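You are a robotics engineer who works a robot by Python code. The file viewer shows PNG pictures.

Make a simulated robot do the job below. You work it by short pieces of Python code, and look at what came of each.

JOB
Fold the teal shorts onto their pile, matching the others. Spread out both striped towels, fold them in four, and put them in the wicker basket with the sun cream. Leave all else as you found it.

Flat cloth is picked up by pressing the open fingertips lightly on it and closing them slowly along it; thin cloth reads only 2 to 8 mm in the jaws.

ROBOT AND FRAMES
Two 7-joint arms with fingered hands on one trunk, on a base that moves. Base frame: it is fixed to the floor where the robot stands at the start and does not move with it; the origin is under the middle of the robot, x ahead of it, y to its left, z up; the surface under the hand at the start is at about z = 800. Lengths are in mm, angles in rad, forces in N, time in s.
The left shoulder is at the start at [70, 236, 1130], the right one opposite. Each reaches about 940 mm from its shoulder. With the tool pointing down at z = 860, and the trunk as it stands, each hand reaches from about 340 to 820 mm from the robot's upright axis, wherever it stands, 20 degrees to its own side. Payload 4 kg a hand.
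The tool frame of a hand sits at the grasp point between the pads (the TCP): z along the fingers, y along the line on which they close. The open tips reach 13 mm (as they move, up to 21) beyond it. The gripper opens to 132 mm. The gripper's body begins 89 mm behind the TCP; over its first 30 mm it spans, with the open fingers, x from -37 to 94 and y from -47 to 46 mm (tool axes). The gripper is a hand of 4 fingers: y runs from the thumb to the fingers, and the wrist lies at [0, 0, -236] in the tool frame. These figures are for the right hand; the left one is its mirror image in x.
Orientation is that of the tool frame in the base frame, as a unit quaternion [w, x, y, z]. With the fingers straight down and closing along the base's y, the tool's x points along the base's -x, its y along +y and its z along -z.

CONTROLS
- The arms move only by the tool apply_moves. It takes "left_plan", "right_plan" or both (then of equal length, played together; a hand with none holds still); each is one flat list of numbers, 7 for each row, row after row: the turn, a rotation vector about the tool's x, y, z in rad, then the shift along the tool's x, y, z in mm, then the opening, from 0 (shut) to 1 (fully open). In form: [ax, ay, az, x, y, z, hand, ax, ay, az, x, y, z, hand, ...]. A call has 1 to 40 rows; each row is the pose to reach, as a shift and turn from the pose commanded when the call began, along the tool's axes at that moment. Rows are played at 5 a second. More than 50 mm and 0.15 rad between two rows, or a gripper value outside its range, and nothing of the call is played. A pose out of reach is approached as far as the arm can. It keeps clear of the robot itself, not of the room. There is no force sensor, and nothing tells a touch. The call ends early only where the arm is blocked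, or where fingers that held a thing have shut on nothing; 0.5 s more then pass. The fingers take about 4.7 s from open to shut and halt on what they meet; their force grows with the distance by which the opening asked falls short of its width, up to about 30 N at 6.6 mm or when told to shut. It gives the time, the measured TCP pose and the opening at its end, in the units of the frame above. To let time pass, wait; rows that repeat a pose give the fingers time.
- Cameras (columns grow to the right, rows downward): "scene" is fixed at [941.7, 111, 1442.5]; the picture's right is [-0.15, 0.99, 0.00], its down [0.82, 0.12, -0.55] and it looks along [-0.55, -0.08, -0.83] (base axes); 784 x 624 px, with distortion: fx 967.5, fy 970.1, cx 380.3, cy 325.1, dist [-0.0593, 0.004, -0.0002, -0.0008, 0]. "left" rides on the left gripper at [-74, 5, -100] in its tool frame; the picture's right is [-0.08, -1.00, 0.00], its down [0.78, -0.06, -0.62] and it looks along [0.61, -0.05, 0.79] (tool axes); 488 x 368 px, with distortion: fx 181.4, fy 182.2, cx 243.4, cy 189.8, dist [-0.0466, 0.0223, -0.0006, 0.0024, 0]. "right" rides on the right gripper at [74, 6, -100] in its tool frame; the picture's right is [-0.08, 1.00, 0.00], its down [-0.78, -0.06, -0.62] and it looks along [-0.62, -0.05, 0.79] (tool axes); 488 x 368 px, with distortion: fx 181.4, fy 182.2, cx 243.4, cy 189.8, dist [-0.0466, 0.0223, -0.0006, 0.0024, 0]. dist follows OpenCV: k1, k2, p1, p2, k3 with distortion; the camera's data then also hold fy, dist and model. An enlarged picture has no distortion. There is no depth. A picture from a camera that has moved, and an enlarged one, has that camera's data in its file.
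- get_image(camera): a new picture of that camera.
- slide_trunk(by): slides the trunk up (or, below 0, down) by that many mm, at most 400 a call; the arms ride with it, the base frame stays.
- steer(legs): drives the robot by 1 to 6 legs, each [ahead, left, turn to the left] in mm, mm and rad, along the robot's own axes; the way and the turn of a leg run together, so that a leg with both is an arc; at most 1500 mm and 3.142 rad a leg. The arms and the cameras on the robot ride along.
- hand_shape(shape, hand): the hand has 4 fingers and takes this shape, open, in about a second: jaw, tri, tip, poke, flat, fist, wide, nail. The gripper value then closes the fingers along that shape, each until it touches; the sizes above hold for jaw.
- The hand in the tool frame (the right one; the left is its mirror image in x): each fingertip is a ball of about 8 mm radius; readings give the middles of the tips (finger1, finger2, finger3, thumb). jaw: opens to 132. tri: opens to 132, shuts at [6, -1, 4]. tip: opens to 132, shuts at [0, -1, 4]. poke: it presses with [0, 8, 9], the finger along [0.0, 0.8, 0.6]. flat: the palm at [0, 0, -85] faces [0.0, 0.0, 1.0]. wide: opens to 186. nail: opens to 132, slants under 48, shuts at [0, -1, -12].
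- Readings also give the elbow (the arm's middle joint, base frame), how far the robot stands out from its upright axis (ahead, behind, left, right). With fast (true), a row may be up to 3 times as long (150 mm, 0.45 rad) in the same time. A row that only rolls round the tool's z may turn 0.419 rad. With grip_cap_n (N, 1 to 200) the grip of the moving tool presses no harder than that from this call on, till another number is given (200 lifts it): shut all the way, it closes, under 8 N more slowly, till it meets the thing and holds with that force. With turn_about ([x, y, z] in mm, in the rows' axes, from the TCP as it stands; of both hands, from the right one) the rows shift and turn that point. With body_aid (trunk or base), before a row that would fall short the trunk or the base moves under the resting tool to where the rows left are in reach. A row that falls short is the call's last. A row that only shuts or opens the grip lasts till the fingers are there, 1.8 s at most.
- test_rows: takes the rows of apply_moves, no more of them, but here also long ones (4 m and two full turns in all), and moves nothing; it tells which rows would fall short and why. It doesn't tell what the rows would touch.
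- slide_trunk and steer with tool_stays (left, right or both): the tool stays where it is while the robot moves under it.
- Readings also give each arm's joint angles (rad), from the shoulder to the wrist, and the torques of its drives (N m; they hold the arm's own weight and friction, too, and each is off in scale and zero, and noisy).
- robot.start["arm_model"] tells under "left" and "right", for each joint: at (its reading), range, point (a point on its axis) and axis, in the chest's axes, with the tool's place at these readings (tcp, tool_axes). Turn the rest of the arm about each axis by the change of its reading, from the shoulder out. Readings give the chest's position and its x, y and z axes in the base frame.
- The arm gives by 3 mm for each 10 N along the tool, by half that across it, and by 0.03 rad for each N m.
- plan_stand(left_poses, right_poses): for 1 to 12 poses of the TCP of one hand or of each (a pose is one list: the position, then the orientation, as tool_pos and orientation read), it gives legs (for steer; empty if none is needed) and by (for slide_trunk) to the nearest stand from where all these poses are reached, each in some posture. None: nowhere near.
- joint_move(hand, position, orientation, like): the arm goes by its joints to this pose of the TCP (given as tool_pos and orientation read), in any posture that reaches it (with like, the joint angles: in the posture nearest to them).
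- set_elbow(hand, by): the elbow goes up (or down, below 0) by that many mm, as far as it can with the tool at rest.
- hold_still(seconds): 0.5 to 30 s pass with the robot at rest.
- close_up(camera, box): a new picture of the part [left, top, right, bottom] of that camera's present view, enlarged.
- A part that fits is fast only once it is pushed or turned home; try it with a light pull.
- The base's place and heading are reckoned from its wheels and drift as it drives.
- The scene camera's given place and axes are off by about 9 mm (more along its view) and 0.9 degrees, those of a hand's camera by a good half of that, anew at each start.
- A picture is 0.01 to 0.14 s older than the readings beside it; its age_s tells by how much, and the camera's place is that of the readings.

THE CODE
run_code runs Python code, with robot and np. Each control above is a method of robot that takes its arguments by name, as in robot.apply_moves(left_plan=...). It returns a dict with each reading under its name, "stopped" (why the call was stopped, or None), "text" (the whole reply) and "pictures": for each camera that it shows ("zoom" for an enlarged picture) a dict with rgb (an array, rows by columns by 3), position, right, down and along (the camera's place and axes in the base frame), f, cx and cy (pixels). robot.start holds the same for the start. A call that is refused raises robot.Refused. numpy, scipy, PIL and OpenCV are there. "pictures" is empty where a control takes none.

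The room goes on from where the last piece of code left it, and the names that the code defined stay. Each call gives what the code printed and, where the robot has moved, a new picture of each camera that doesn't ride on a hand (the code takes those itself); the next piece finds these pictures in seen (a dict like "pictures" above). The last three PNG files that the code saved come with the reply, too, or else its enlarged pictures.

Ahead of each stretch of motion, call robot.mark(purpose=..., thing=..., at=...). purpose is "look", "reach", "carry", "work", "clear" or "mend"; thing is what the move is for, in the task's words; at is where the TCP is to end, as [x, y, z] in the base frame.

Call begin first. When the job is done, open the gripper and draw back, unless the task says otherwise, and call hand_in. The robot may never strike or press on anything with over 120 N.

Request:
begin()

```text
The code runs in /workdir/runs/start0.
time: 0.0
left_tool_pos: [446.5, 196.0, 963.8]
left_orientation: [-0.003, -0.003, 1.0, -0.002]
left_width: 131.9
left_shape: jaw
left_fingertips: [[-22.4, 73.5, 4.7], [0.5, 74.2, 4.9], [22.7, 73.8, 5.3], [0.0, -76.3, 3.8]]
left_joint angles: [2.417, 0.667, -2.157, 2.122, -1.218, 0.543, -1.778]
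left_joint torques: [14.84, -2.82, 6.37, -4.68, 0.05, 0.02, 0.06]
left_elbow: [274.9, 430.0, 1335.0]
right_tool_pos: [468.1, -132.4, 918.8]
right_orientation: [-0.003, -0.002, 1.0, 0.001]
right_width: 131.9
right_shape: jaw
right_fingertips: [[22.8, 73.5, 5.6], [0.4, 74.5, 5.8], [-23.0, 74.0, 5.3], [0.3, -74.5, 3.8]]
right_joint angles: [2.204, 0.513, -2.042, 2.023, -1.208, 0.431, 1.454]
right_joint torques: [18.69, -0.27, 7.05, -4.32, 0.06, 0.03, 0.07]
right_elbow: [333.2, -381.9, 1305.1]
trunk travel left (down, up): [-609.0, 331.0]
robot x, y, heading: [-3.6, -0.9, 0.002]
stands out: [550.0, 290.0, 510.0, 460.0]
chest position: [3.9, 0.4, 1129.2]
chest axes: [[1.0, 0.0, -0.0033], [0.0, 1.0, -0.0003], [0.0033, 0.0003, 1.0]]
at 0 s; pictures: scene
```

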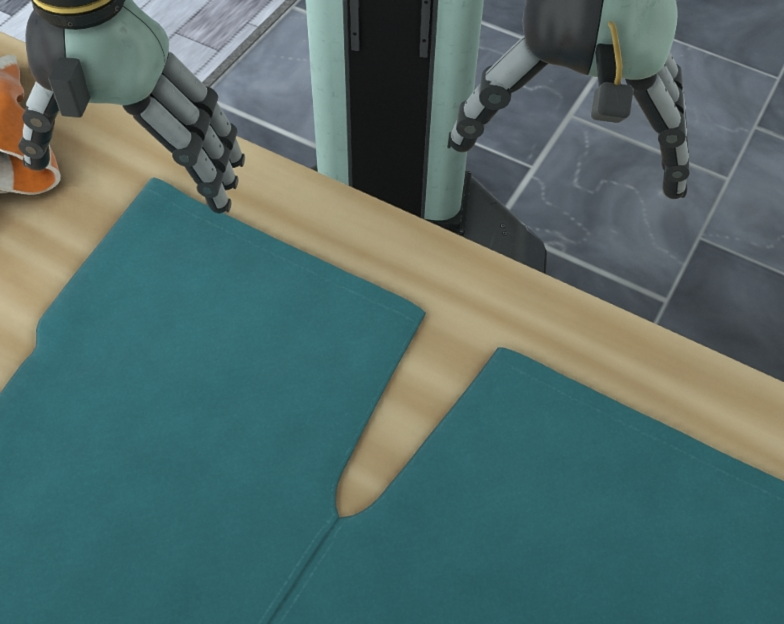

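```python
from PIL import Image
import json
print(robot.start.keys())
print({k:v for k,v in robot.start.items() if k not in ('pictures','text')})
for c in ['left','right']:
    r=robot.get_image(camera=c)
    p=r['pictures'][c]
    print({k:v for k,v in p.items() if k!='rgb'})
    Image.fromarray(p['rgb']).resize((976,736),Image.LANCZOS).save(f'{c}.png')
print({k:v for k,v in robot.start['pictures']['scene'].items() if k!='rgb'})
```

```text
dict_keys(['stopped', 'text', 'time', 'left_tool_pos', 'left_orientation', 'left_width', 'left_shape', 'left_fingertips', 'left_joint angles', 'left_joint torques', 'left_elbow', 'right_tool_pos', 'right_orientation', 'right_width', 'right_shape', 'right_fingertips', 'right_joint angles', 'right_joint torques', 'right_elbow', 'trunk travel left (down, up)', 'robot x, y, heading', 'stands out', 'chest position', 'chest axes', 'pictures', 'arm_model'])
{'stopped': None, 'time': 0.0, 'left_tool_pos': [446.5, 196.0, 963.8], 'left_orientation': [-0.003, -0.003, 1.0, -0.002], 'left_width': 131.9, 'left_shape': 'jaw', 'left_fingertips': [[-22.4, 73.5, 4.7], [0.5, 74.2, 4.9], [22.7, 73.8, 5.3], [0.0, -76.3, 3.8]], 'left_joint angles': [2.417, 0.667, -2.157, 2.122, -1.218, 0.543, -1.778], 'left_joint torques': [14.84, -2.82, 6.37, -4.68, 0.05, 0.02, 0.06], 'left_elbow': [274.9, 430.0, 1335.0], 'right_tool_pos': [468.1, -132.4, 918.8], 'right_orientation': [-0.003, -0.002, 1.0, 0.001], 'right_width': 131.9, 'right_shape': 'jaw', 'right_fingertips': [[22.8, 73.5, 5.6], [0.4, 74.5, 5.8], [-23.0, 74.0, 5.3], [0.3, -74.5, 3.8]], 'right_joint angles': [2.204, 0.513, -2.042, 2.023, -1.208, 0.431, 1.454], 'right_joint torques': [18.69, -0.27, 7.05, -4.32, 0.06, 0.03, 0.07], 'right_elbow': [333.2, -381.9, 1305.1], 'trunk travel left (down, up)': [-609.0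, 331.0], 'robot x, y, heading': [-3.6, -0.9, 0.002], 'stands out': [550.0, 290.0, 510.0, 460.0], 'chest position': [3.9, 0.4, 1129.2], 'chest axes': [[1.0, 0.0, -0.0033], [0.0, 1.0, -0.0003], [0.0033, 0.0003, 1.0]], 'arm_model': {'left': {'at': [2.41798, 0.66637, -2.1574, 2.12162, -1.21894, 0.5421, -1.77849], 'range': [[-1.15192, 2.96706], [-0.40143, 2.56563], [-2.56563, 2.56563], [0.03491, 2.51327], [-1.46608, 1.46608], [-2.00713, 2.00713], [-3.00197, 3.00197]], 'point': [[66.2, 162.0, 0.5], [66.2, 235.2, 0.6], [120.3, 299.6, 62.2], [270.0, 429.3, 206.5], [400.7, 188.2, 141.2], [440.3, 196.5, 73.9], [440.3, 196.2, 18.9]], 'axis': [[0.0, -1.0, -0.0003], [-0.7516, -0.0002, 0.6596], [-0.5184, -0.618, -0.591], [0.4002, 0.4354, -0.8064], [-0.8373, -0.1841, -0.5149], [-0.2118, 0.9773, -0.0049], [0.0001, 0.0051, 1.0]], 'slides': [False, False, False, False, False, False, False], 'tcp': [440.2, 195.3, -162.4], 'tool_axes': [[-1.0, -0.0057, 0.0002], [-0.0057, 1.0, -0.0051], [-0.0001, -0.0051, -1.0]]}, 'right': {'at': [2.204, 0.51348, -2.04273, 2.02214, -1.20759, 0.43145, 1.45316], 'range': [[-1.15192, 2.96706], [-0.40143, 2.56563], [-2.56563, 2.56563], [0.03491, 2.51327], [-1.46608, 1.46608], [-2.00713, 2.00713], [-3.00197, 3.00197]], 'point': [[66.2, -162.6, 0.5], [66.2, -235.8, 0.4], [139.2, -287.0, 54.4], [329.1, -382.1, 176.9], [428.6, -129.7, 100.3], [461.4, -133.3, 29.1], [461.5, -133.2, -25.9]], 'axis': [[0.0, -1.0, -0.0003], [0.5944, 0.0002, -0.8042], [0.7005, -0.4913, 0.5176], [-0.3499, 0.3957, 0.8491], [0.9016, -0.1038, 0.4199], [0.1134, 0.9936, 0.0021], [0.0022, 0.0019, -1.0]], 'slides': [False, False, False, False, False, False, False], 'tcp': [461.9, -132.9, -207.2], 'tool_axes': [[-1.0, -0.0041, -0.0022], [-0.0041, 1.0, 0.0019], [0.0022, 0.0019, -1.0]]}}}
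{'position': array([ 519.5,  202.6, 1063.4]), 'right': array([ 0.0839, -0.9964,  0.0054]), 'down': array([-0.7807, -0.0624,  0.6218]), 'along': array([-0.6193, -0.0564, -0.7831]), 'f': 181.4, 'cx': 243.4, 'cy': 189.8, 'fy': 182.2, 'dist': array([-0.0466,  0.0223, -0.0006,  0.0024,  0.    ]), 'model': 'radial', 'age_s': 0.091}
{'position': array([ 394.6, -127. , 1019.8]), 'right': array([7.260e-02, 9.974e-01, 6.000e-04]), 'down': array([ 0.7876, -0.0577,  0.6135]), 'along': array([ 0.612 , -0.044 , -0.7896]), 'f': 181.4, 'cx': 243.4, 'cy': 189.8, 'fy': 182.2, 'dist': array([-0.0466,  0.0223, -0.0006,  0.0024,  0.    ]), 'model': 'radial', 'age_s': 0.101}
{'position': array([ 941.7,  111. , 1442.5]), 'right': array([-0.1456,  0.9893,  0.    ]), 'down': array([ 0.8248,  0.1214, -0.5523]), 'along': array([-0.5464, -0.0804, -0.8337]), 'f': 967.5, 'cx': 380.3, 'cy': 325.1, 'fy': 970.1, 'dist': array([-0.0593,  0.004 , -0.0002, -0.0008,  0.    ]), 'model': 'radial', 'age_s': 0.092}
at 0 s; pictures: left.png, right.png
```

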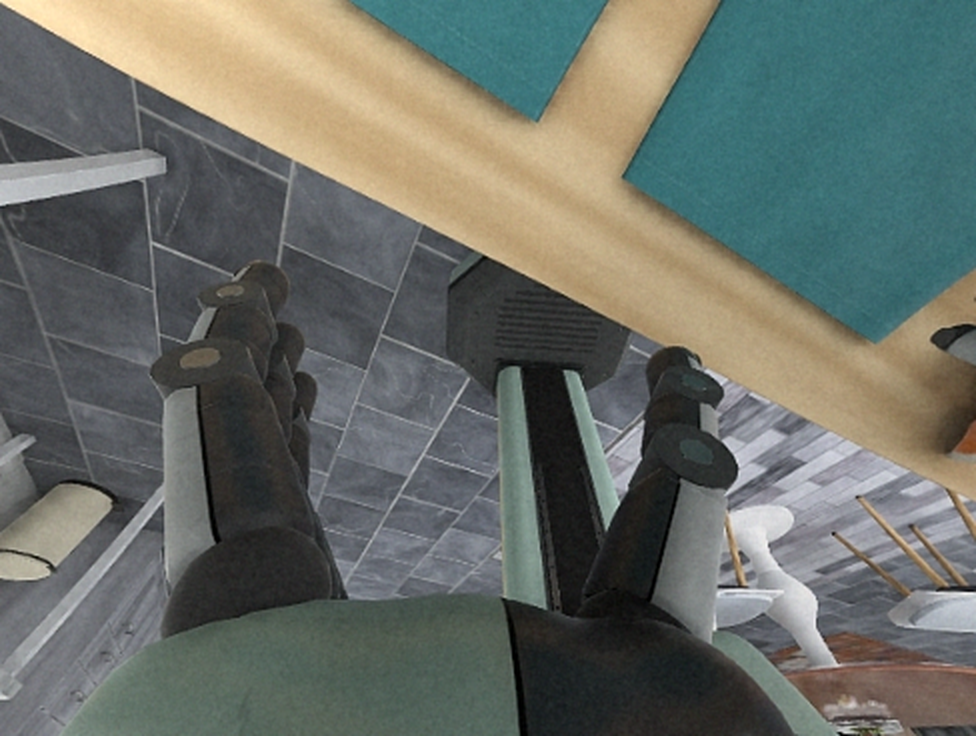

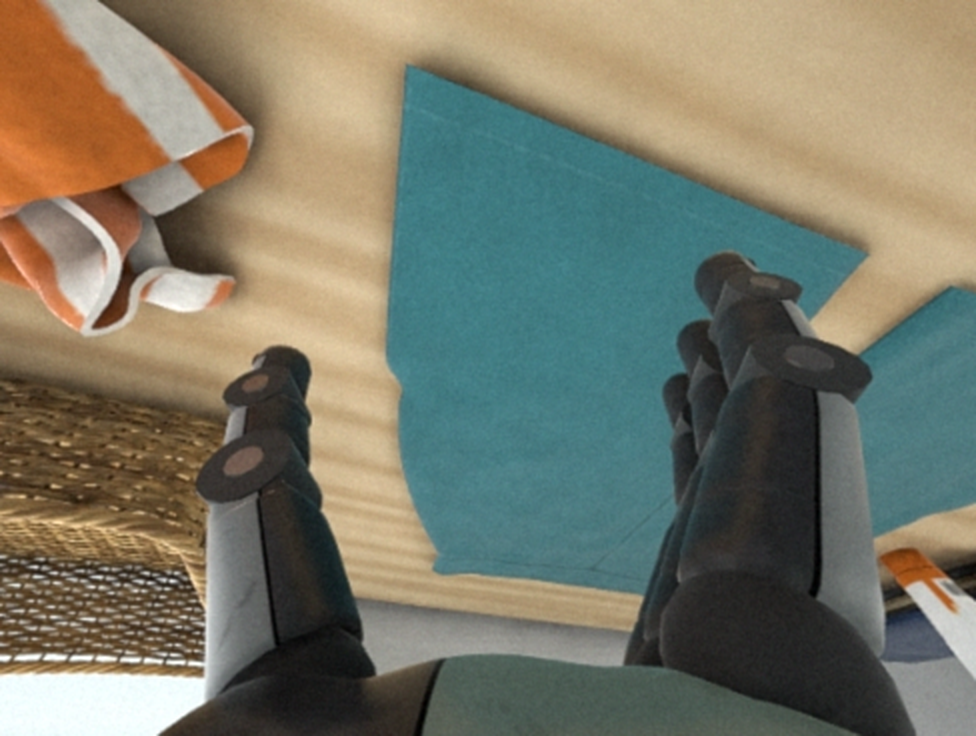

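```python
import cv2, time
from scipy.spatial.transform import Rotation as R, Slerp
from PIL import ImageDraw
def K(p):
    return np.array([[p['f'],0,p['cx']],[0,p.get('fy',p['f']),p['cy']],[0,0,1.]])
def Rc(p):
    return np.array([p['right'],p['down'],p['along']],float)
def D(p):
    d=p.get('dist',None)
    return np.zeros(5) if d is None else np.array(d,float)
def proj(p,P):
    P=np.atleast_2d(np.array(P,float))
    c=(P-np.array(p['position']))@Rc(p).T
    z=c[:,2]; zz=np.where(np.abs(z)<1e-6,1e-6,z)
    x=c[:,0]/zz;y=c[:,1]/zz
    k1,k2,p1,p2,k3=D(p)
    r2=x*x+y*y
    f=1+k1*r2+k2*r2*r2+k3*r2**3
    xd=x*f+2*p1*x*y+p2*(r2+2*x*x); yd=y*f+p1*(r2+2*y*y)+2*p2*x*y
    u=p['f']*xd+p['cx']; v=p.get('fy',p['f'])*yd+p['cy']
    bad=(z<=1)|(r2>5)
    u[bad]=-1e4; v[bad]=-1e4
    return np.stack([u,v],1)
def ray(p,uv):
    uv=np.array(uv,float).reshape(-1,1,2)
    n=cv2.undistortPointsIter(uv,K(p),D(p),None,None,(cv2.TERM_CRITERIA_COUNT|cv2.TERM_CRITERIA_EPS,100,1e-9)).reshape(-1,2)
    d=np.c_[n,np.ones(len(n))]@Rc(p)
    return d/np.linalg.norm(d,axis=1,keepdims=True)
def onz(p,uv,z=800):
    d=ray(p,uv); o=np.array(p['position'],float)
    t=(z-o[2])/d[:,2]
    return o+d*t[:,None]
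def tri(obs):
    A=np.zeros((3,3));b=np.zeros(3);L=[]
    for p,uv in obs:
        d=ray(p,uv)[0];o=np.array(p['position'],float)
        M=np.eye(3)-np.outer(d,d);A+=M;b+=M@o;L.append((M,o))
    X=np.linalg.solve(A,b)
    return X,[float(np.linalg.norm(M@(X-o))) for M,o in L]
def ortho(p,xr=(200,1300),yr=(-900,900),z=800,s=0.6,grid=100):
    # up = +x, left=+y
    H=int((xr[1]-xr[0])*s);W=int((yr[1]-yr[0])*s)
    xs=xr[1]-(np.arange(H)+.5)/s; ys=yr[1]-(np.arange(W)+.5)/s
    X,Y=np.meshgrid(xs,ys,indexing='ij')
    uv=proj(p,np.c_[X.ravel(),Y.ravel(),np.full(X.size,z)]).reshape(H,W,2).astype(np.float32)
    im=cv2.remap(p['rgb'],uv[...,0],uv[...,1],cv2.INTER_CUBIC)
    im=Image.fromarray(im);d=ImageDraw.Draw(im,'RGBA')
    if grid:
        for x in range(int(np.ceil(xr[0]/grid))*grid,xr[1],grid):
            v=(xr[1]-x)*s; d.line([(0,v),(W,v)],fill=(255,255,255,70)); d.text((2,v),str(x),fill=(255,255,0,255))
        for y in range(int(np.ceil(yr[0]/grid))*grid,yr[1],grid):
            u=(yr[1]-y)*s; d.line([(u,0),(u,H)],fill=(255,255,255,70)); d.text((u+2,2),str(y),fill=(255,255,0,255))
    return im
def pic(c):
    return robot.get_image(camera=c)['pictures'][c]
S0=pic('scene');L0=pic('left');R0=pic('right')
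ortho(S0).save('a.png');ortho(R0).save('b.png');ortho(L0).save('c.png')
for s,l,r in [((425,313),(624/2,177/2),(868/2,254/2)),((499,347),(539/2,122/2),(952/2,286/2)),((153,178),(876/2,343/2),(407/2,65/2))]:
    print(tri([(S0,s),(L0,l),(R0,r)]),onz(S0,s),onz(L0,l),onz(R0,r))
```

```text
(array([488.42001785,  96.99307788, 790.99974377]), [16.592486042281084, 9.460296533039406, 9.332656747939515]) [[503.87746524  82.87262768 800.        ]] [[485.26699056 108.93926256 800.        ]] [[485.18229222 100.7494775  800.        ]]
(array([513.64982551, 159.27196747, 793.81621546]), [16.571665275191933, 9.980999685473432, 8.366326490775629]) [[527.39901445 144.30881092 800.        ]] [[509.66032887 169.15580073 800.        ]] [[511.22937421 164.37679948 800.        ]]
(array([ 376.4552503 , -173.21092346,  784.15420018]), [9.167121793921462, 5.394021814295045, 7.245504045188599]) [[ 395.16769147 -173.75605224  800.        ]] [[ 378.91795984 -153.50173599  800.        ]] [[ 378.04099639 -163.25984682  800.        ]]
at 0 s; pictures: a.png, b.png, c.png
```

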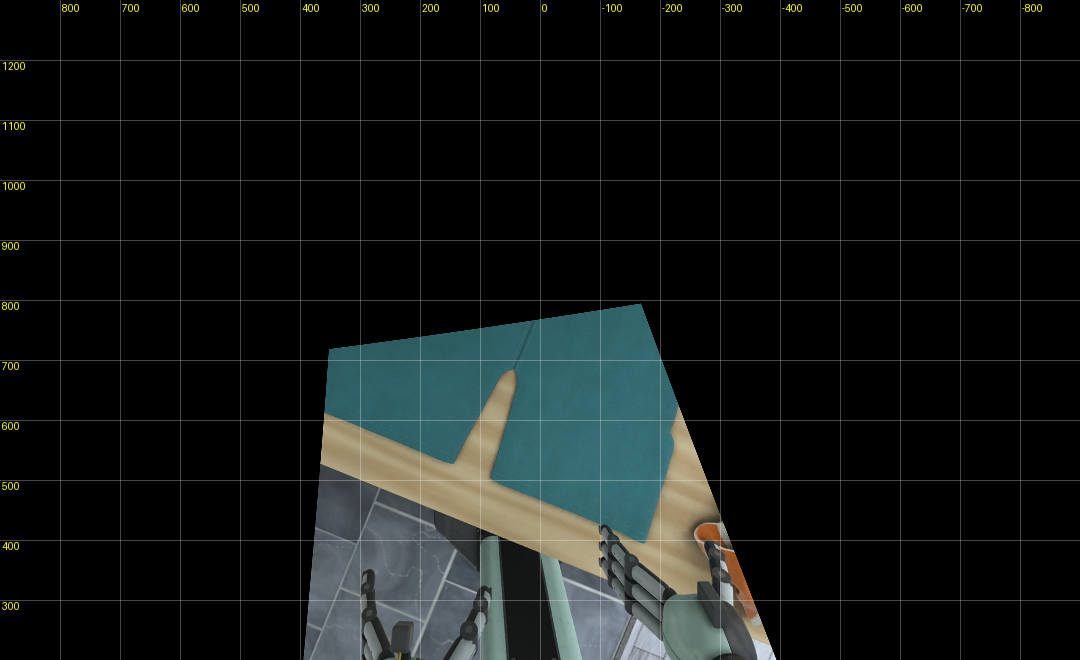

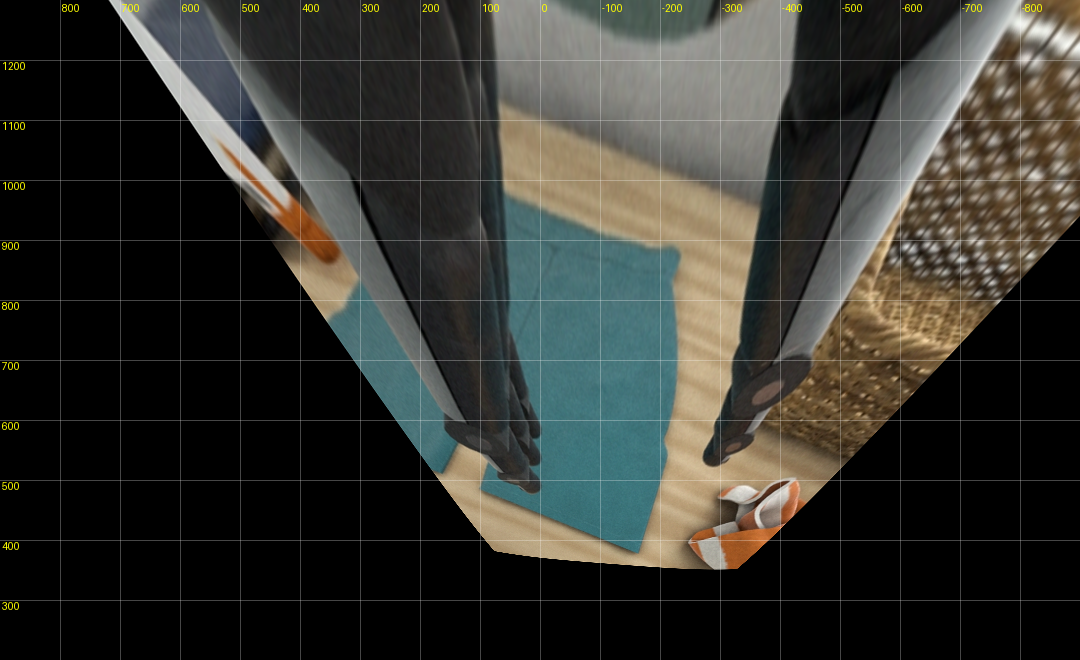

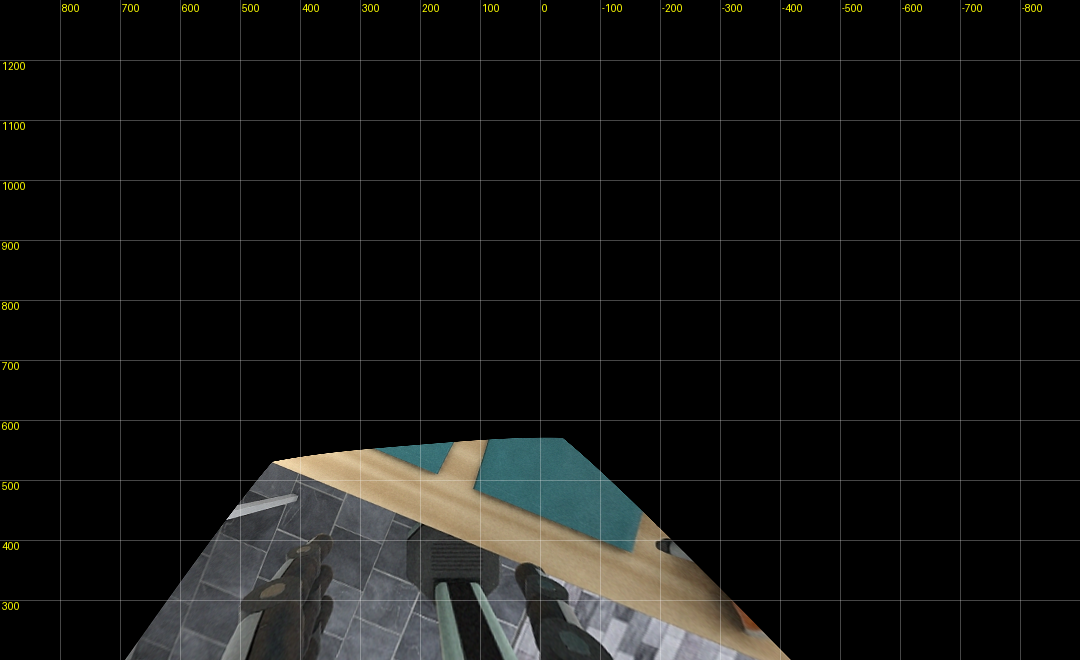

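```python
def q2R(q): return R.from_quat([q[1],q[2],q[3],q[0]])
def R2q(r):
    q=r.as_quat(); return [float(q[3]),float(q[0]),float(q[1]),float(q[2])]
RD=R.from_rotvec([0,np.pi,0])
def down(yaw,lean=0.0,leandir=0.0):
    # fingers down, turned by yaw; finger direction then leans by 'lean' toward azimuth 'leandir'
    r=R.from_rotvec([0,0,yaw])*RD
    ax=np.array([np.sin(leandir),-np.cos(leandir),0.])
    return R.from_rotvec(ax*lean)*r
CMD={}; LAST=robot.start
def sync(r,hands=('left','right'),grip=False):
    for h in hands:
        g=CMD[h][2] if (h in CMD and not grip) else min(1,r[h+'_width']/132)
        CMD[h]=(np.array(r[h+'_tool_pos'],float),q2R(r[h+'_orientation']),g)
sync(robot.start,grip=True)
for h in CMD: CMD[h]=(CMD[h][0],CMD[h][1],1.0)
def interp(a,b,n,ease=False):
    sl=Slerp([0,1],R.concatenate([a[1],b[1]]))
    out=[]
    for i in range(1,n+1):
        t=i/n
        if ease: t=0.5*t+0.5*(3*t*t-2*t**3)
        out.append((a[0]+(np.array(b[0],float)-a[0])*t,sl(t),a[2]+(b[2]-a[2])*t))
    return out
def nsteps(a,b,v=40,w=0.12):
    return max(1,int(np.ceil(max(np.linalg.norm(np.array(b[0])-a[0])/v,(a[1].inv()*b[1]).magnitude()/w))))
def rows(h,path):
    p0,r0,_=CMD[h]; out=[]
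    for p,r,g in path:
        out+=list((r0.inv()*r).as_rotvec())+list(r0.inv().apply(np.array(p,float)-p0))+[float(np.clip(g,0,1))]
    return [float(x) for x in out]
def brief(r):
    print('t',r['time'],'stopped',r['stopped'],'base',r.get('robot x, y, heading'),'chest z',r['chest position'][2])
    for h in ('left','right'):
        e=np.array(r[h+'_tool_pos'])-CMD[h][0]
        print(' ',h,r[h+'_tool_pos'],'err',np.round(e,1),'rot',round((CMD[h][1].inv()*q2R(r[h+'_orientation'])).magnitude(),3),'w',r[h+'_width'],'j',np.round(r[h+'_joint angles'],2),'elb',np.round(r[h+'_elbow']))
def play(left=None,right=None,quiet=False,**kw):
    global LAST
    n=max(len(left or []),len(right or []))
    P={}
    for h,p in (('left',left),('right',right)):
        if p: P[h]=list(p)+[p[-1]]*(n-len(p))
    for i in range(0,n,40):
        a={h+'_plan':rows(h,P[h][i:i+40]) for h in P}
        r=robot.apply_moves(**a,**kw); LAST=r
        for h in P:
            p=P[h][i:i+40][-1]; CMD[h]=(np.array(p[0],float),p[1],p[2])
        head=r['text'].split('time:')[0].strip()
        if head: print('>>',head)
        if r['stopped']:
            print('STOPPED',r['stopped']); brief(r); sync(r,list(P)); return r
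    if not quiet: brief(r)
    return r
def test(left=None,right=None):
    a={}
    n=max(len(left or []),len(right or []))
    for h,p in (('left',left),('right',right)):
        if p:
            p=list(p)+[p[-1]]*(n-len(p))
            if n>40:
                idx=np.unique(np.round(np.linspace(0,n-1,40)).astype(int)); p=[p[i] for i in idx]
            a[h+'_plan']=rows(h,p)
    r=robot.test_rows(**a); print(r['text']); return r
def yawpath(h,pos,yaw0,yaw1,lean1=0,ld=0,g=None,n=20,lean0=0):
    a=CMD[h]; out=[]
    for i in range(1,n+1):
        t=i/n
        out.append((a[0]+(np.array(pos,float)-a[0])*t,down(yaw0+(yaw1-yaw0)*t,lean0+(lean1-lean0)*t,ld),a[2] if g is None else a[2]+(g-a[2])*t))
    return out
TH=-0.384
pl=yawpath('left',[560,300,1250],0,np.pi+TH+0.15,0.15,TH,n=22)
pr=yawpath('right',[500,-330,1250],0,TH-0.15,0.15,TH,n=22)
test(pl,pr)
z=robot.close_up(camera='scene',box=[300,280,560,540])
Image.fromarray(z['pictures']['zoom']['rgb']).save('a.png')
```

```text
left hand would fall short: row 20, 21, 22 (row 20: joint 3, 5 at its end (1 is at the shoulder); short by 17.0 mm and 0.14 rad; the last pose is in reach with the trunk moved by 50.0 mm; with body_aid the robot looks for a place from which the rows are in reach)
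right hand would fall short: row 20, 21, 22 (row 20: joint 3, 5 at its end (1 is at the shoulder); short by 20.0 mm and 0.017 rad; another posture of the arm reaches the last pose; with body_aid the robot looks for a place from which the rows are in reach)
left fingertips at the last pose, as now bent (base frame): [[520.0, 233.0, 1244.0], [542.0, 228.0, 1247.0], [565.0, 222.0, 1251.0], [577.0, 374.0, 1245.0]]
right fingertips at the last pose, as now bent (base frame): [[517.0, -255.0, 1244.0], [536.0, -267.0, 1248.0], [556.0, -278.0, 1251.0], [461.0, -395.0, 1245.0]]
at 0 s; pictures: scene, a.png
```

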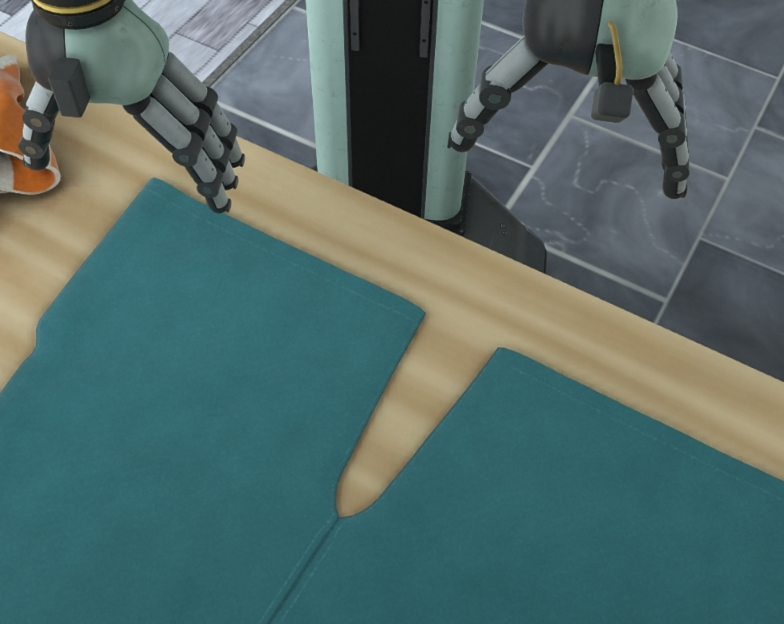

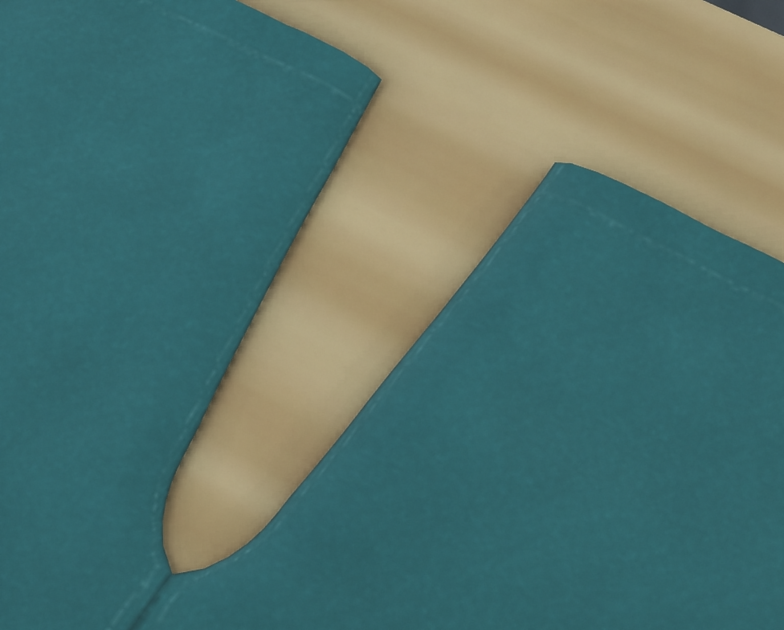

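```python
pl=yawpath('left',[570,300,1190],0,np.pi+TH+0.15,0.2,TH,n=22)
pr=yawpath('right',[500,-330,1190],0,TH-0.15,0.2,TH,n=22)
t=test(pl,pr)
if 'fall short' not in t['text'] or 'would fall short' not in t['text']:
    robot.mark(purpose='look',thing='shorts, pile, towels, basket and sun cream',at=[570,300,1190])
    r=play(pl,pr)
    L1=pic('left');R1=pic('right')
    Image.fromarray(L1['rgb']).rotate(180).resize((976,736),Image.LANCZOS).save('a.png')
    Image.fromarray(R1['rgb']).rotate(180).resize((976,736),Image.LANCZOS).save('b.png')
```

```text
every row is in reach
left fingertips at the last pose, as now bent (base frame): [[531.0, 233.0, 1183.0], [553.0, 228.0, 1188.0], [575.0, 222.0, 1192.0], [588.0, 373.0, 1184.0]]
right fingertips at the last pose, as now bent (base frame): [[517.0, -255.0, 1184.0], [537.0, -267.0, 1188.0], [556.0, -278.0, 1193.0], [461.0, -395.0, 1185.0]]
t 5.7 stopped None base [-3.6, -0.9, 0.002] chest z 1129.4
  left [569.3, 299.9, 1190.6] err [-0.7 -0.1  0.6] rot 0.005 w 131.9 j [ 2.72  0.46 -2.49  1.35 -1.41  0.94  0.35] elb [ 223.  372. 1412.]
  right [497.6, -329.9, 1191.0] err [-2.4  0.1  1. ] rot 0.006 w 131.9 j [ 2.92  0.54 -2.52  1.65 -1.47  0.84  1.18] elb [ 161. -398. 1424.]
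at 6 s; pictures: scene, a.png, b.png
```

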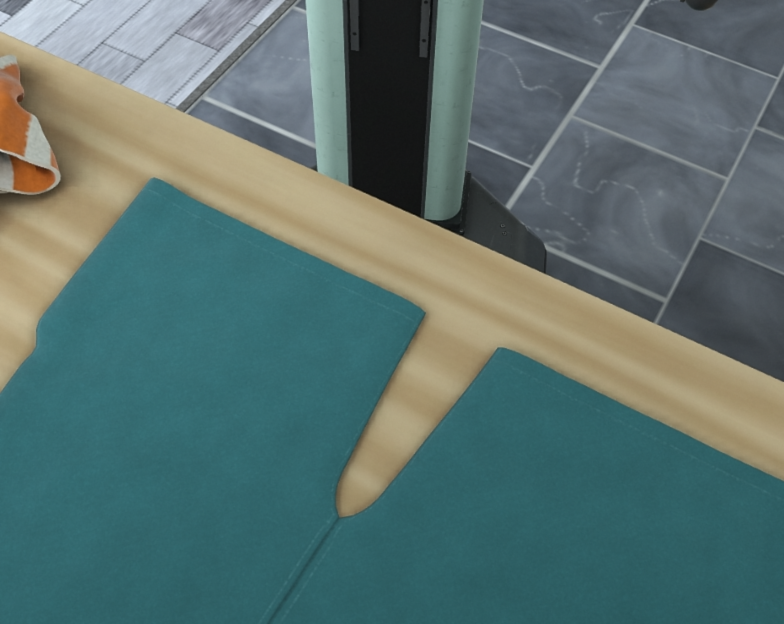

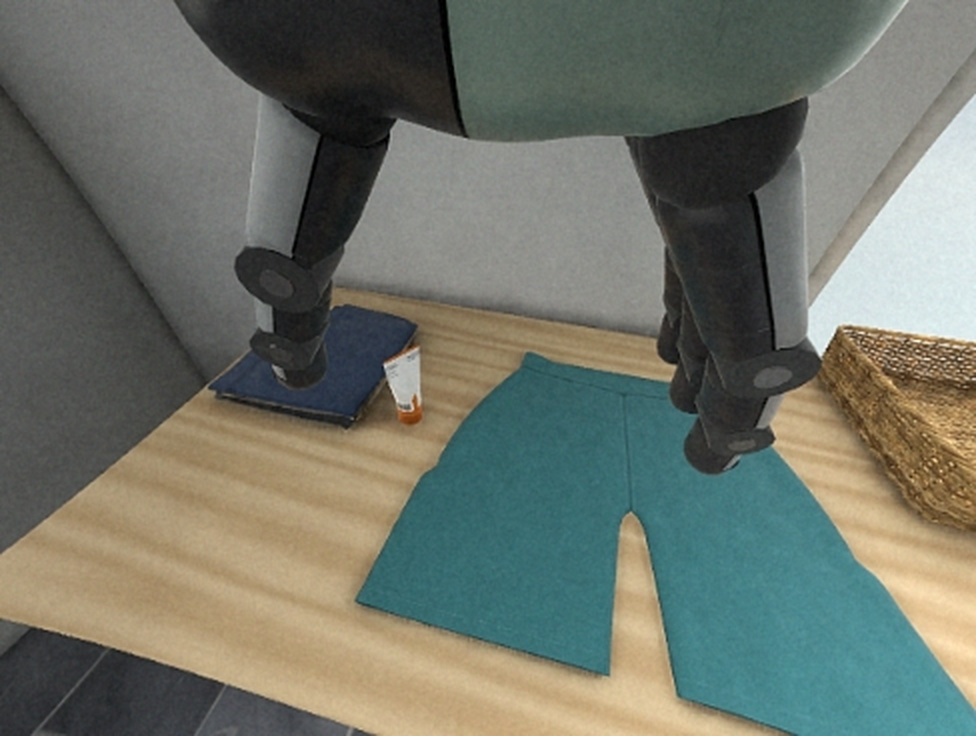

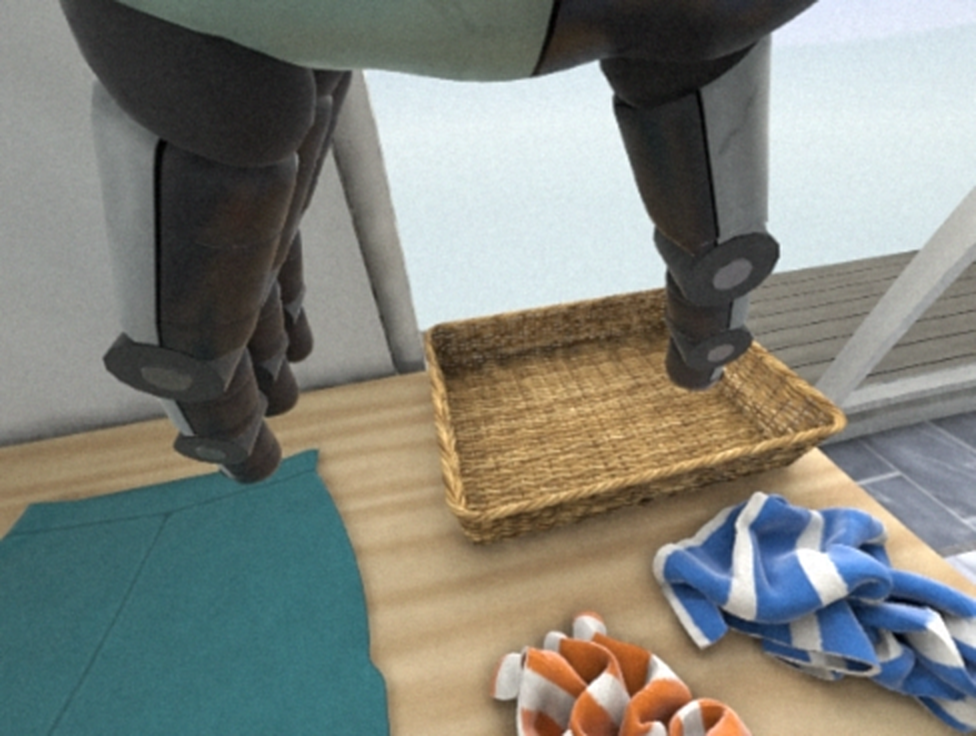

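```python
def zoom(c,box):
    return robot.close_up(camera=c,box=[float(x) for x in box])['pictures']['zoom']
def rbox(b):  # box in the rotated, doubled picture -> raw box
    return [488-b[2]/2,368-b[3]/2,488-b[0]/2,368-b[1]/2]
def rpx(u,v): return (487.5-(u+.5)/2,367.5-(v+.5)/2)
Z1=zoom('left',rbox([190,270,450,465]))
print({k:v for k,v in Z1.items() if k!='rgb'},Z1['rgb'].shape)
Image.fromarray(Z1['rgb']).rotate(180).save('a.png')
ortho(L1,xr=(200,1500),yr=(-500,1100),s=0.65).save('b.png')
ortho(R1,xr=(-100,1300),yr=(-1200,400),s=0.65).save('c.png')
```

```text
{'position': array([ 477.8,  318.2, 1274.5]), 'right': array([ 0.1611,  0.986 , -0.044 ]), 'down': array([ 0.6507, -0.0726,  0.7559]), 'along': array([ 0.7421, -0.1505, -0.6533]), 'f': 667.7, 'cx': -72.2, 'cy': 206.6, 'age_s': 0.086} (372, 488, 3)
at 6 s; pictures: a.png, b.png, c.png
```

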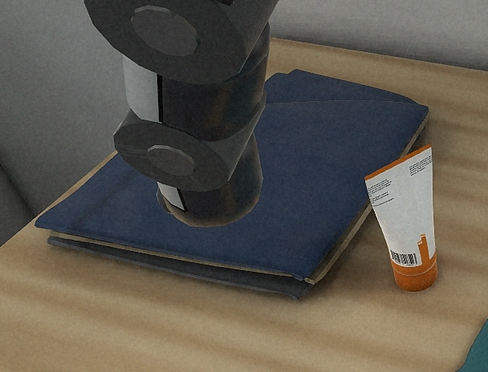

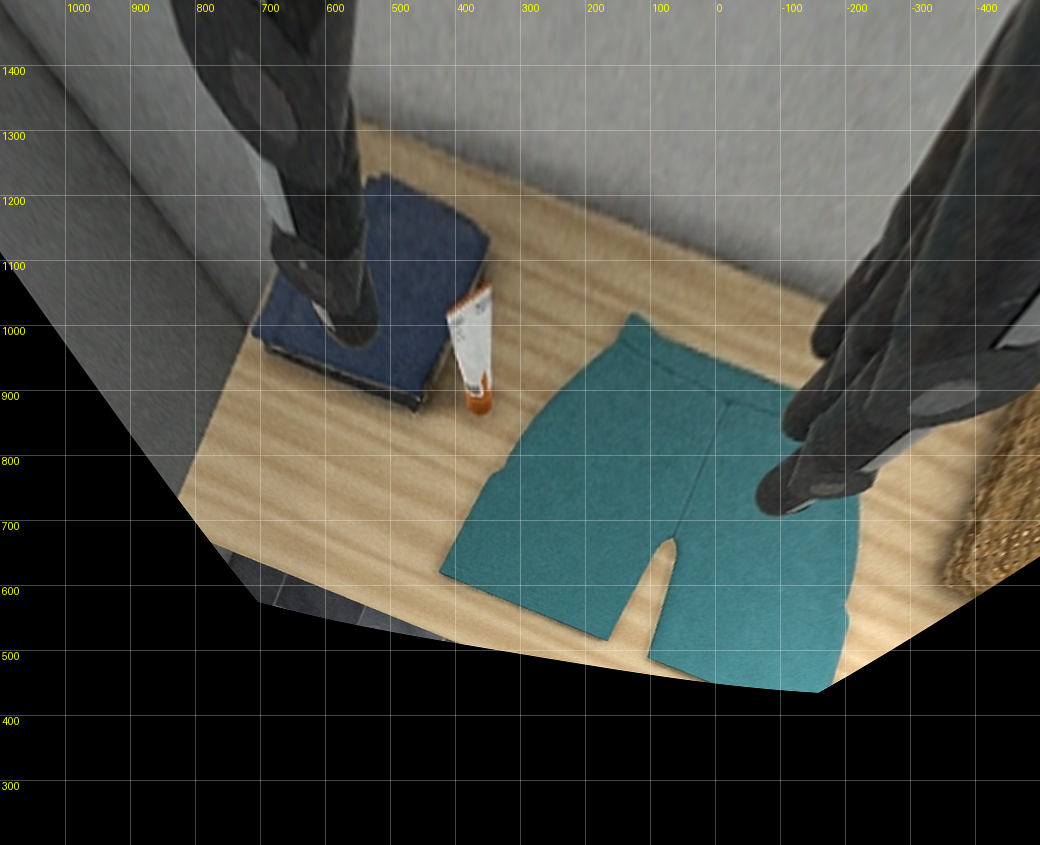

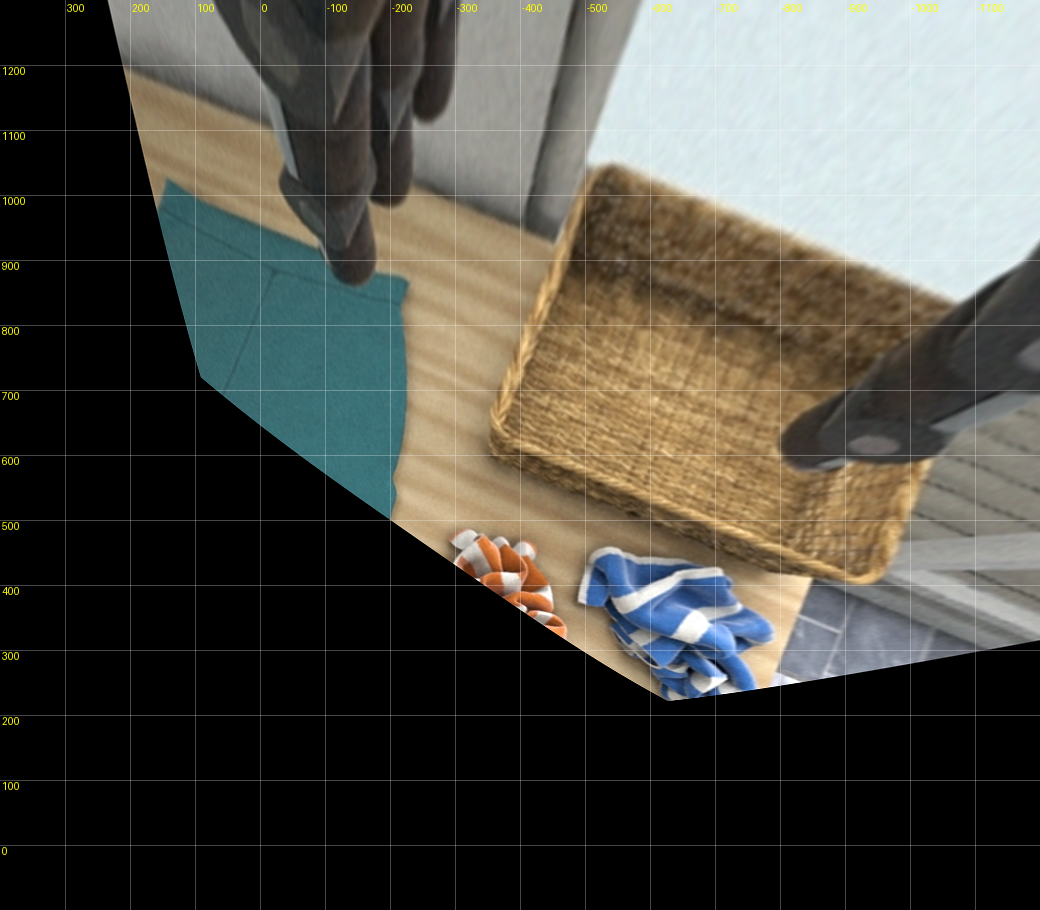

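```python
print(onz(L1,[rpx(0,618),rpx(180,672),rpx(355,734)]))
print(onz(L0,[(0,1),(244,128),(487,244)]))
print(onz(L1,[rpx(340,288),rpx(650,337),rpx(0,553),rpx(205,388)]))
print(onz(R1,[rpx(0,447),rpx(420,373),rpx(820,449),rpx(970,583)]))
def sheet(ims,cols=2,name='a.png'):
    ims=[Image.fromarray(i) if isinstance(i,np.ndarray) else i for i in ims]
    w=max(i.width for i in ims);h=max(i.height for i in ims)
    S=Image.new('RGB',(w*cols,h*((len(ims)+cols-1)//cols)))
    for k,i in enumerate(ims): S.paste(i,((k%cols)*w,(k//cols)*h))
    S.save(name)
def bright(a,g=0.6):
    return (255*(a/255.)**g).astype(np.uint8)
zs=[zoom('left',rbox(b)) for b in ([290,280,450,400],[195,340,355,460],[280,340,440,460])]
sheet([Image.fromarray(bright(z['rgb'])).rotate(180).resize((732,552),Image.LANCZOS) for z in zs])
```

```text
[[665.07259512 775.0928049  800.        ]
 [584.84067497 583.22646025 800.        ]
 [513.6918693  412.21263956 800.        ]]
[[ 529.4685968   446.26772897  800.        ]
 [ 426.03401617  192.4944424   800.        ]
 [ 188.80018585 -427.94954268  800.        ]]
[[1306.63698113  532.22144174  800.        ]
 [1036.57862776 -160.15762293  800.        ]
 [ 734.53582667  827.47140456  800.        ]
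 [ 984.88136974  716.51521622  800.        ]]
[[1196.23756696  210.36676303  800.        ]
 [ 924.73838346 -441.39409479  800.        ]
 [ 404.78647656 -850.7190973   800.        ]
 [ 245.6367493  -782.3962801   800.        ]]
at 6 s; pictures: a.png
```

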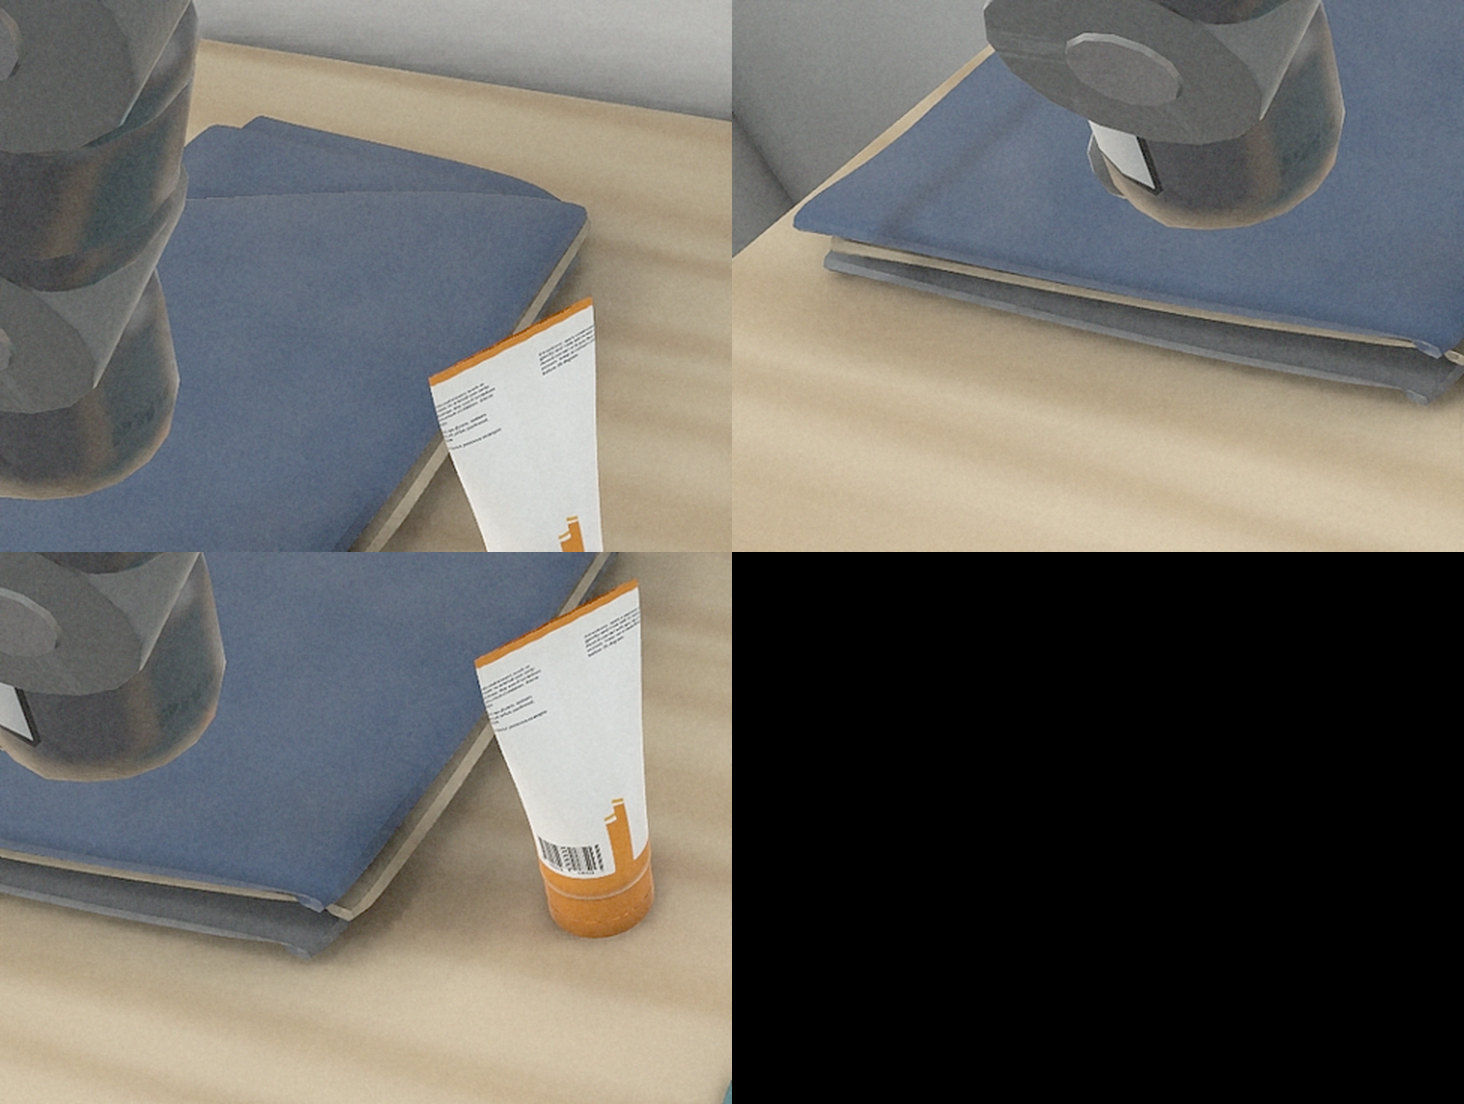

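```python
TH=-0.384
RT=R.from_rotvec([0,0,TH])
def B(u,v=None,z=None):
    P=np.array(u if v is None else [u,v,z],float); return RT.apply(P)
def T(P): return RT.inv().apply(np.array(P,float))
def ont(p,uv,z=800): return np.round(T(onz(p,uv,z)),1)
def tortho(p,ur=(250,1100),vr=(-700,1100),z=800,s=0.7,grid=100,g=1.0):
    H=int((ur[1]-ur[0])*s);W=int((vr[1]-vr[0])*s)
    xs=ur[1]-(np.arange(H)+.5)/s; ys=vr[1]-(np.arange(W)+.5)/s
    X,Y=np.meshgrid(xs,ys,indexing='ij')
    P=B(np.c_[X.ravel(),Y.ravel(),np.full(X.size,z)])
    im=np.zeros((H,W,3),np.uint8)
    for q in (p if isinstance(p,list) else [p]):
        uv=proj(q,P).reshape(H,W,2).astype(np.float32)
        a=cv2.remap(q['rgb'],uv[...,0],uv[...,1],cv2.INTER_CUBIC,borderMode=cv2.BORDER_REPLICATE)
        h,w=q['rgb'].shape[:2]
        m=(uv[...,0]>=0)&(uv[...,0]<=w-1)&(uv[...,1]>=0)&(uv[...,1]<=h-1)
        im[m]=a[m]
    if g!=1: im=bright(im,g)
    im=Image.fromarray(im);d=ImageDraw.Draw(im,'RGBA')
    if grid:
        for x in range(int(np.ceil(ur[0]/grid))*grid,ur[1],grid):
            v=(ur[1]-x)*s; d.line([(0,v),(W,v)],fill=(255,255,255,60)); d.text((2,v),str(x),fill=(255,0,0,255))
        for y in range(int(np.ceil(vr[0]/grid))*grid,vr[1],grid):
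            u=(vr[1]-y)*s; d.line([(u,0),(u,H)],fill=(255,255,255,60)); d.text((u+2,2),str(y),fill=(255,0,0,255))
    return im
def hires(c,box=(0,0,488,368),n=3):
    out=[];l,t,r,b=box
    for i in range(n):
        for j in range(n):
            w=(r-l)/n;h=(b-t)/n
            out.append(zoom(c,[max(0,l+i*w-4),max(0,t+j*h-3),min(488,l+(i+1)*w+4),min(368,t+(j+1)*h+3)]))
    return out
o=T(L1['position'])
for px in [(0,85),(100,232),(200,380)]:
    d=T(ray(L1,rpx(*px))[0]); print('corner',np.round(o+d*(1040-o[0])/d[0]))
print('floor/wall',ont(L1,[rpx(0,662),rpx(28,632)],0))
H1L=hires('left',(0,0,488,250)); H1R=hires('right',(0,0,488,250))
tortho([L1]+H1L,vr=(-150,1150),s=1).save('a.png')
tortho([R1]+H1R,vr=(-750,550),s=1).save('b.png')
Image.fromarray(bright(zoom('left',rbox([0,520,288,736]))['rgb'])).rotate(180).save('c.png')
AM=robot.start['arm_model']
def fk(h,q,full=False):
    m=AM[h];Rm=np.eye(3);t=np.zeros(3);pts=[];axs=[]
    for i in range(7):
        a=np.array(m['axis'][i]);a=a/np.linalg.norm(a);p=np.array(m['point'][i])
        pts.append(Rm@p+t);axs.append(Rm@a)
        Ri=cv2.Rodrigues(a*(q[i]-m['at'][i]))[0]
        t=t+Rm@(p-Ri@p);Rm=Rm@Ri
    tcp=Rm@np.array(m['tcp'])+t;Ro=Rm@np.array(m['tool_axes']).T
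    return (tcp,Ro,np.array(pts),np.array(axs)) if full else (tcp,Ro)
for h in ('left','right'):
    p,Ro=fk(h,LAST[h+'_joint angles']);C=np.array(LAST['chest axes']).T
    print(h,C@p+LAST['chest position'],LAST[h+'_tool_pos'],(R.from_matrix(C@Ro).inv()*q2R(LAST[h+'_orientation'])).magnitude())
```

```text
corner [1040. 1689. 1150.]
corner [1040. 1719.  838.]
corner [1040. 1720.  260.]
floor/wall [[ 264.6 1687.2    0. ]
 [ 318.6 1696.2    0. ]]
left [ 565.18700449  299.58304274 1192.43738437] [569.3, 299.9, 1190.6] 0.003738599747507611
right [ 493.7261523  -330.30791433 1193.05231503] [497.6, -329.9, 1191.0] 0.0030903148885194627
at 6 s; pictures: a.png, b.png, c.png
```

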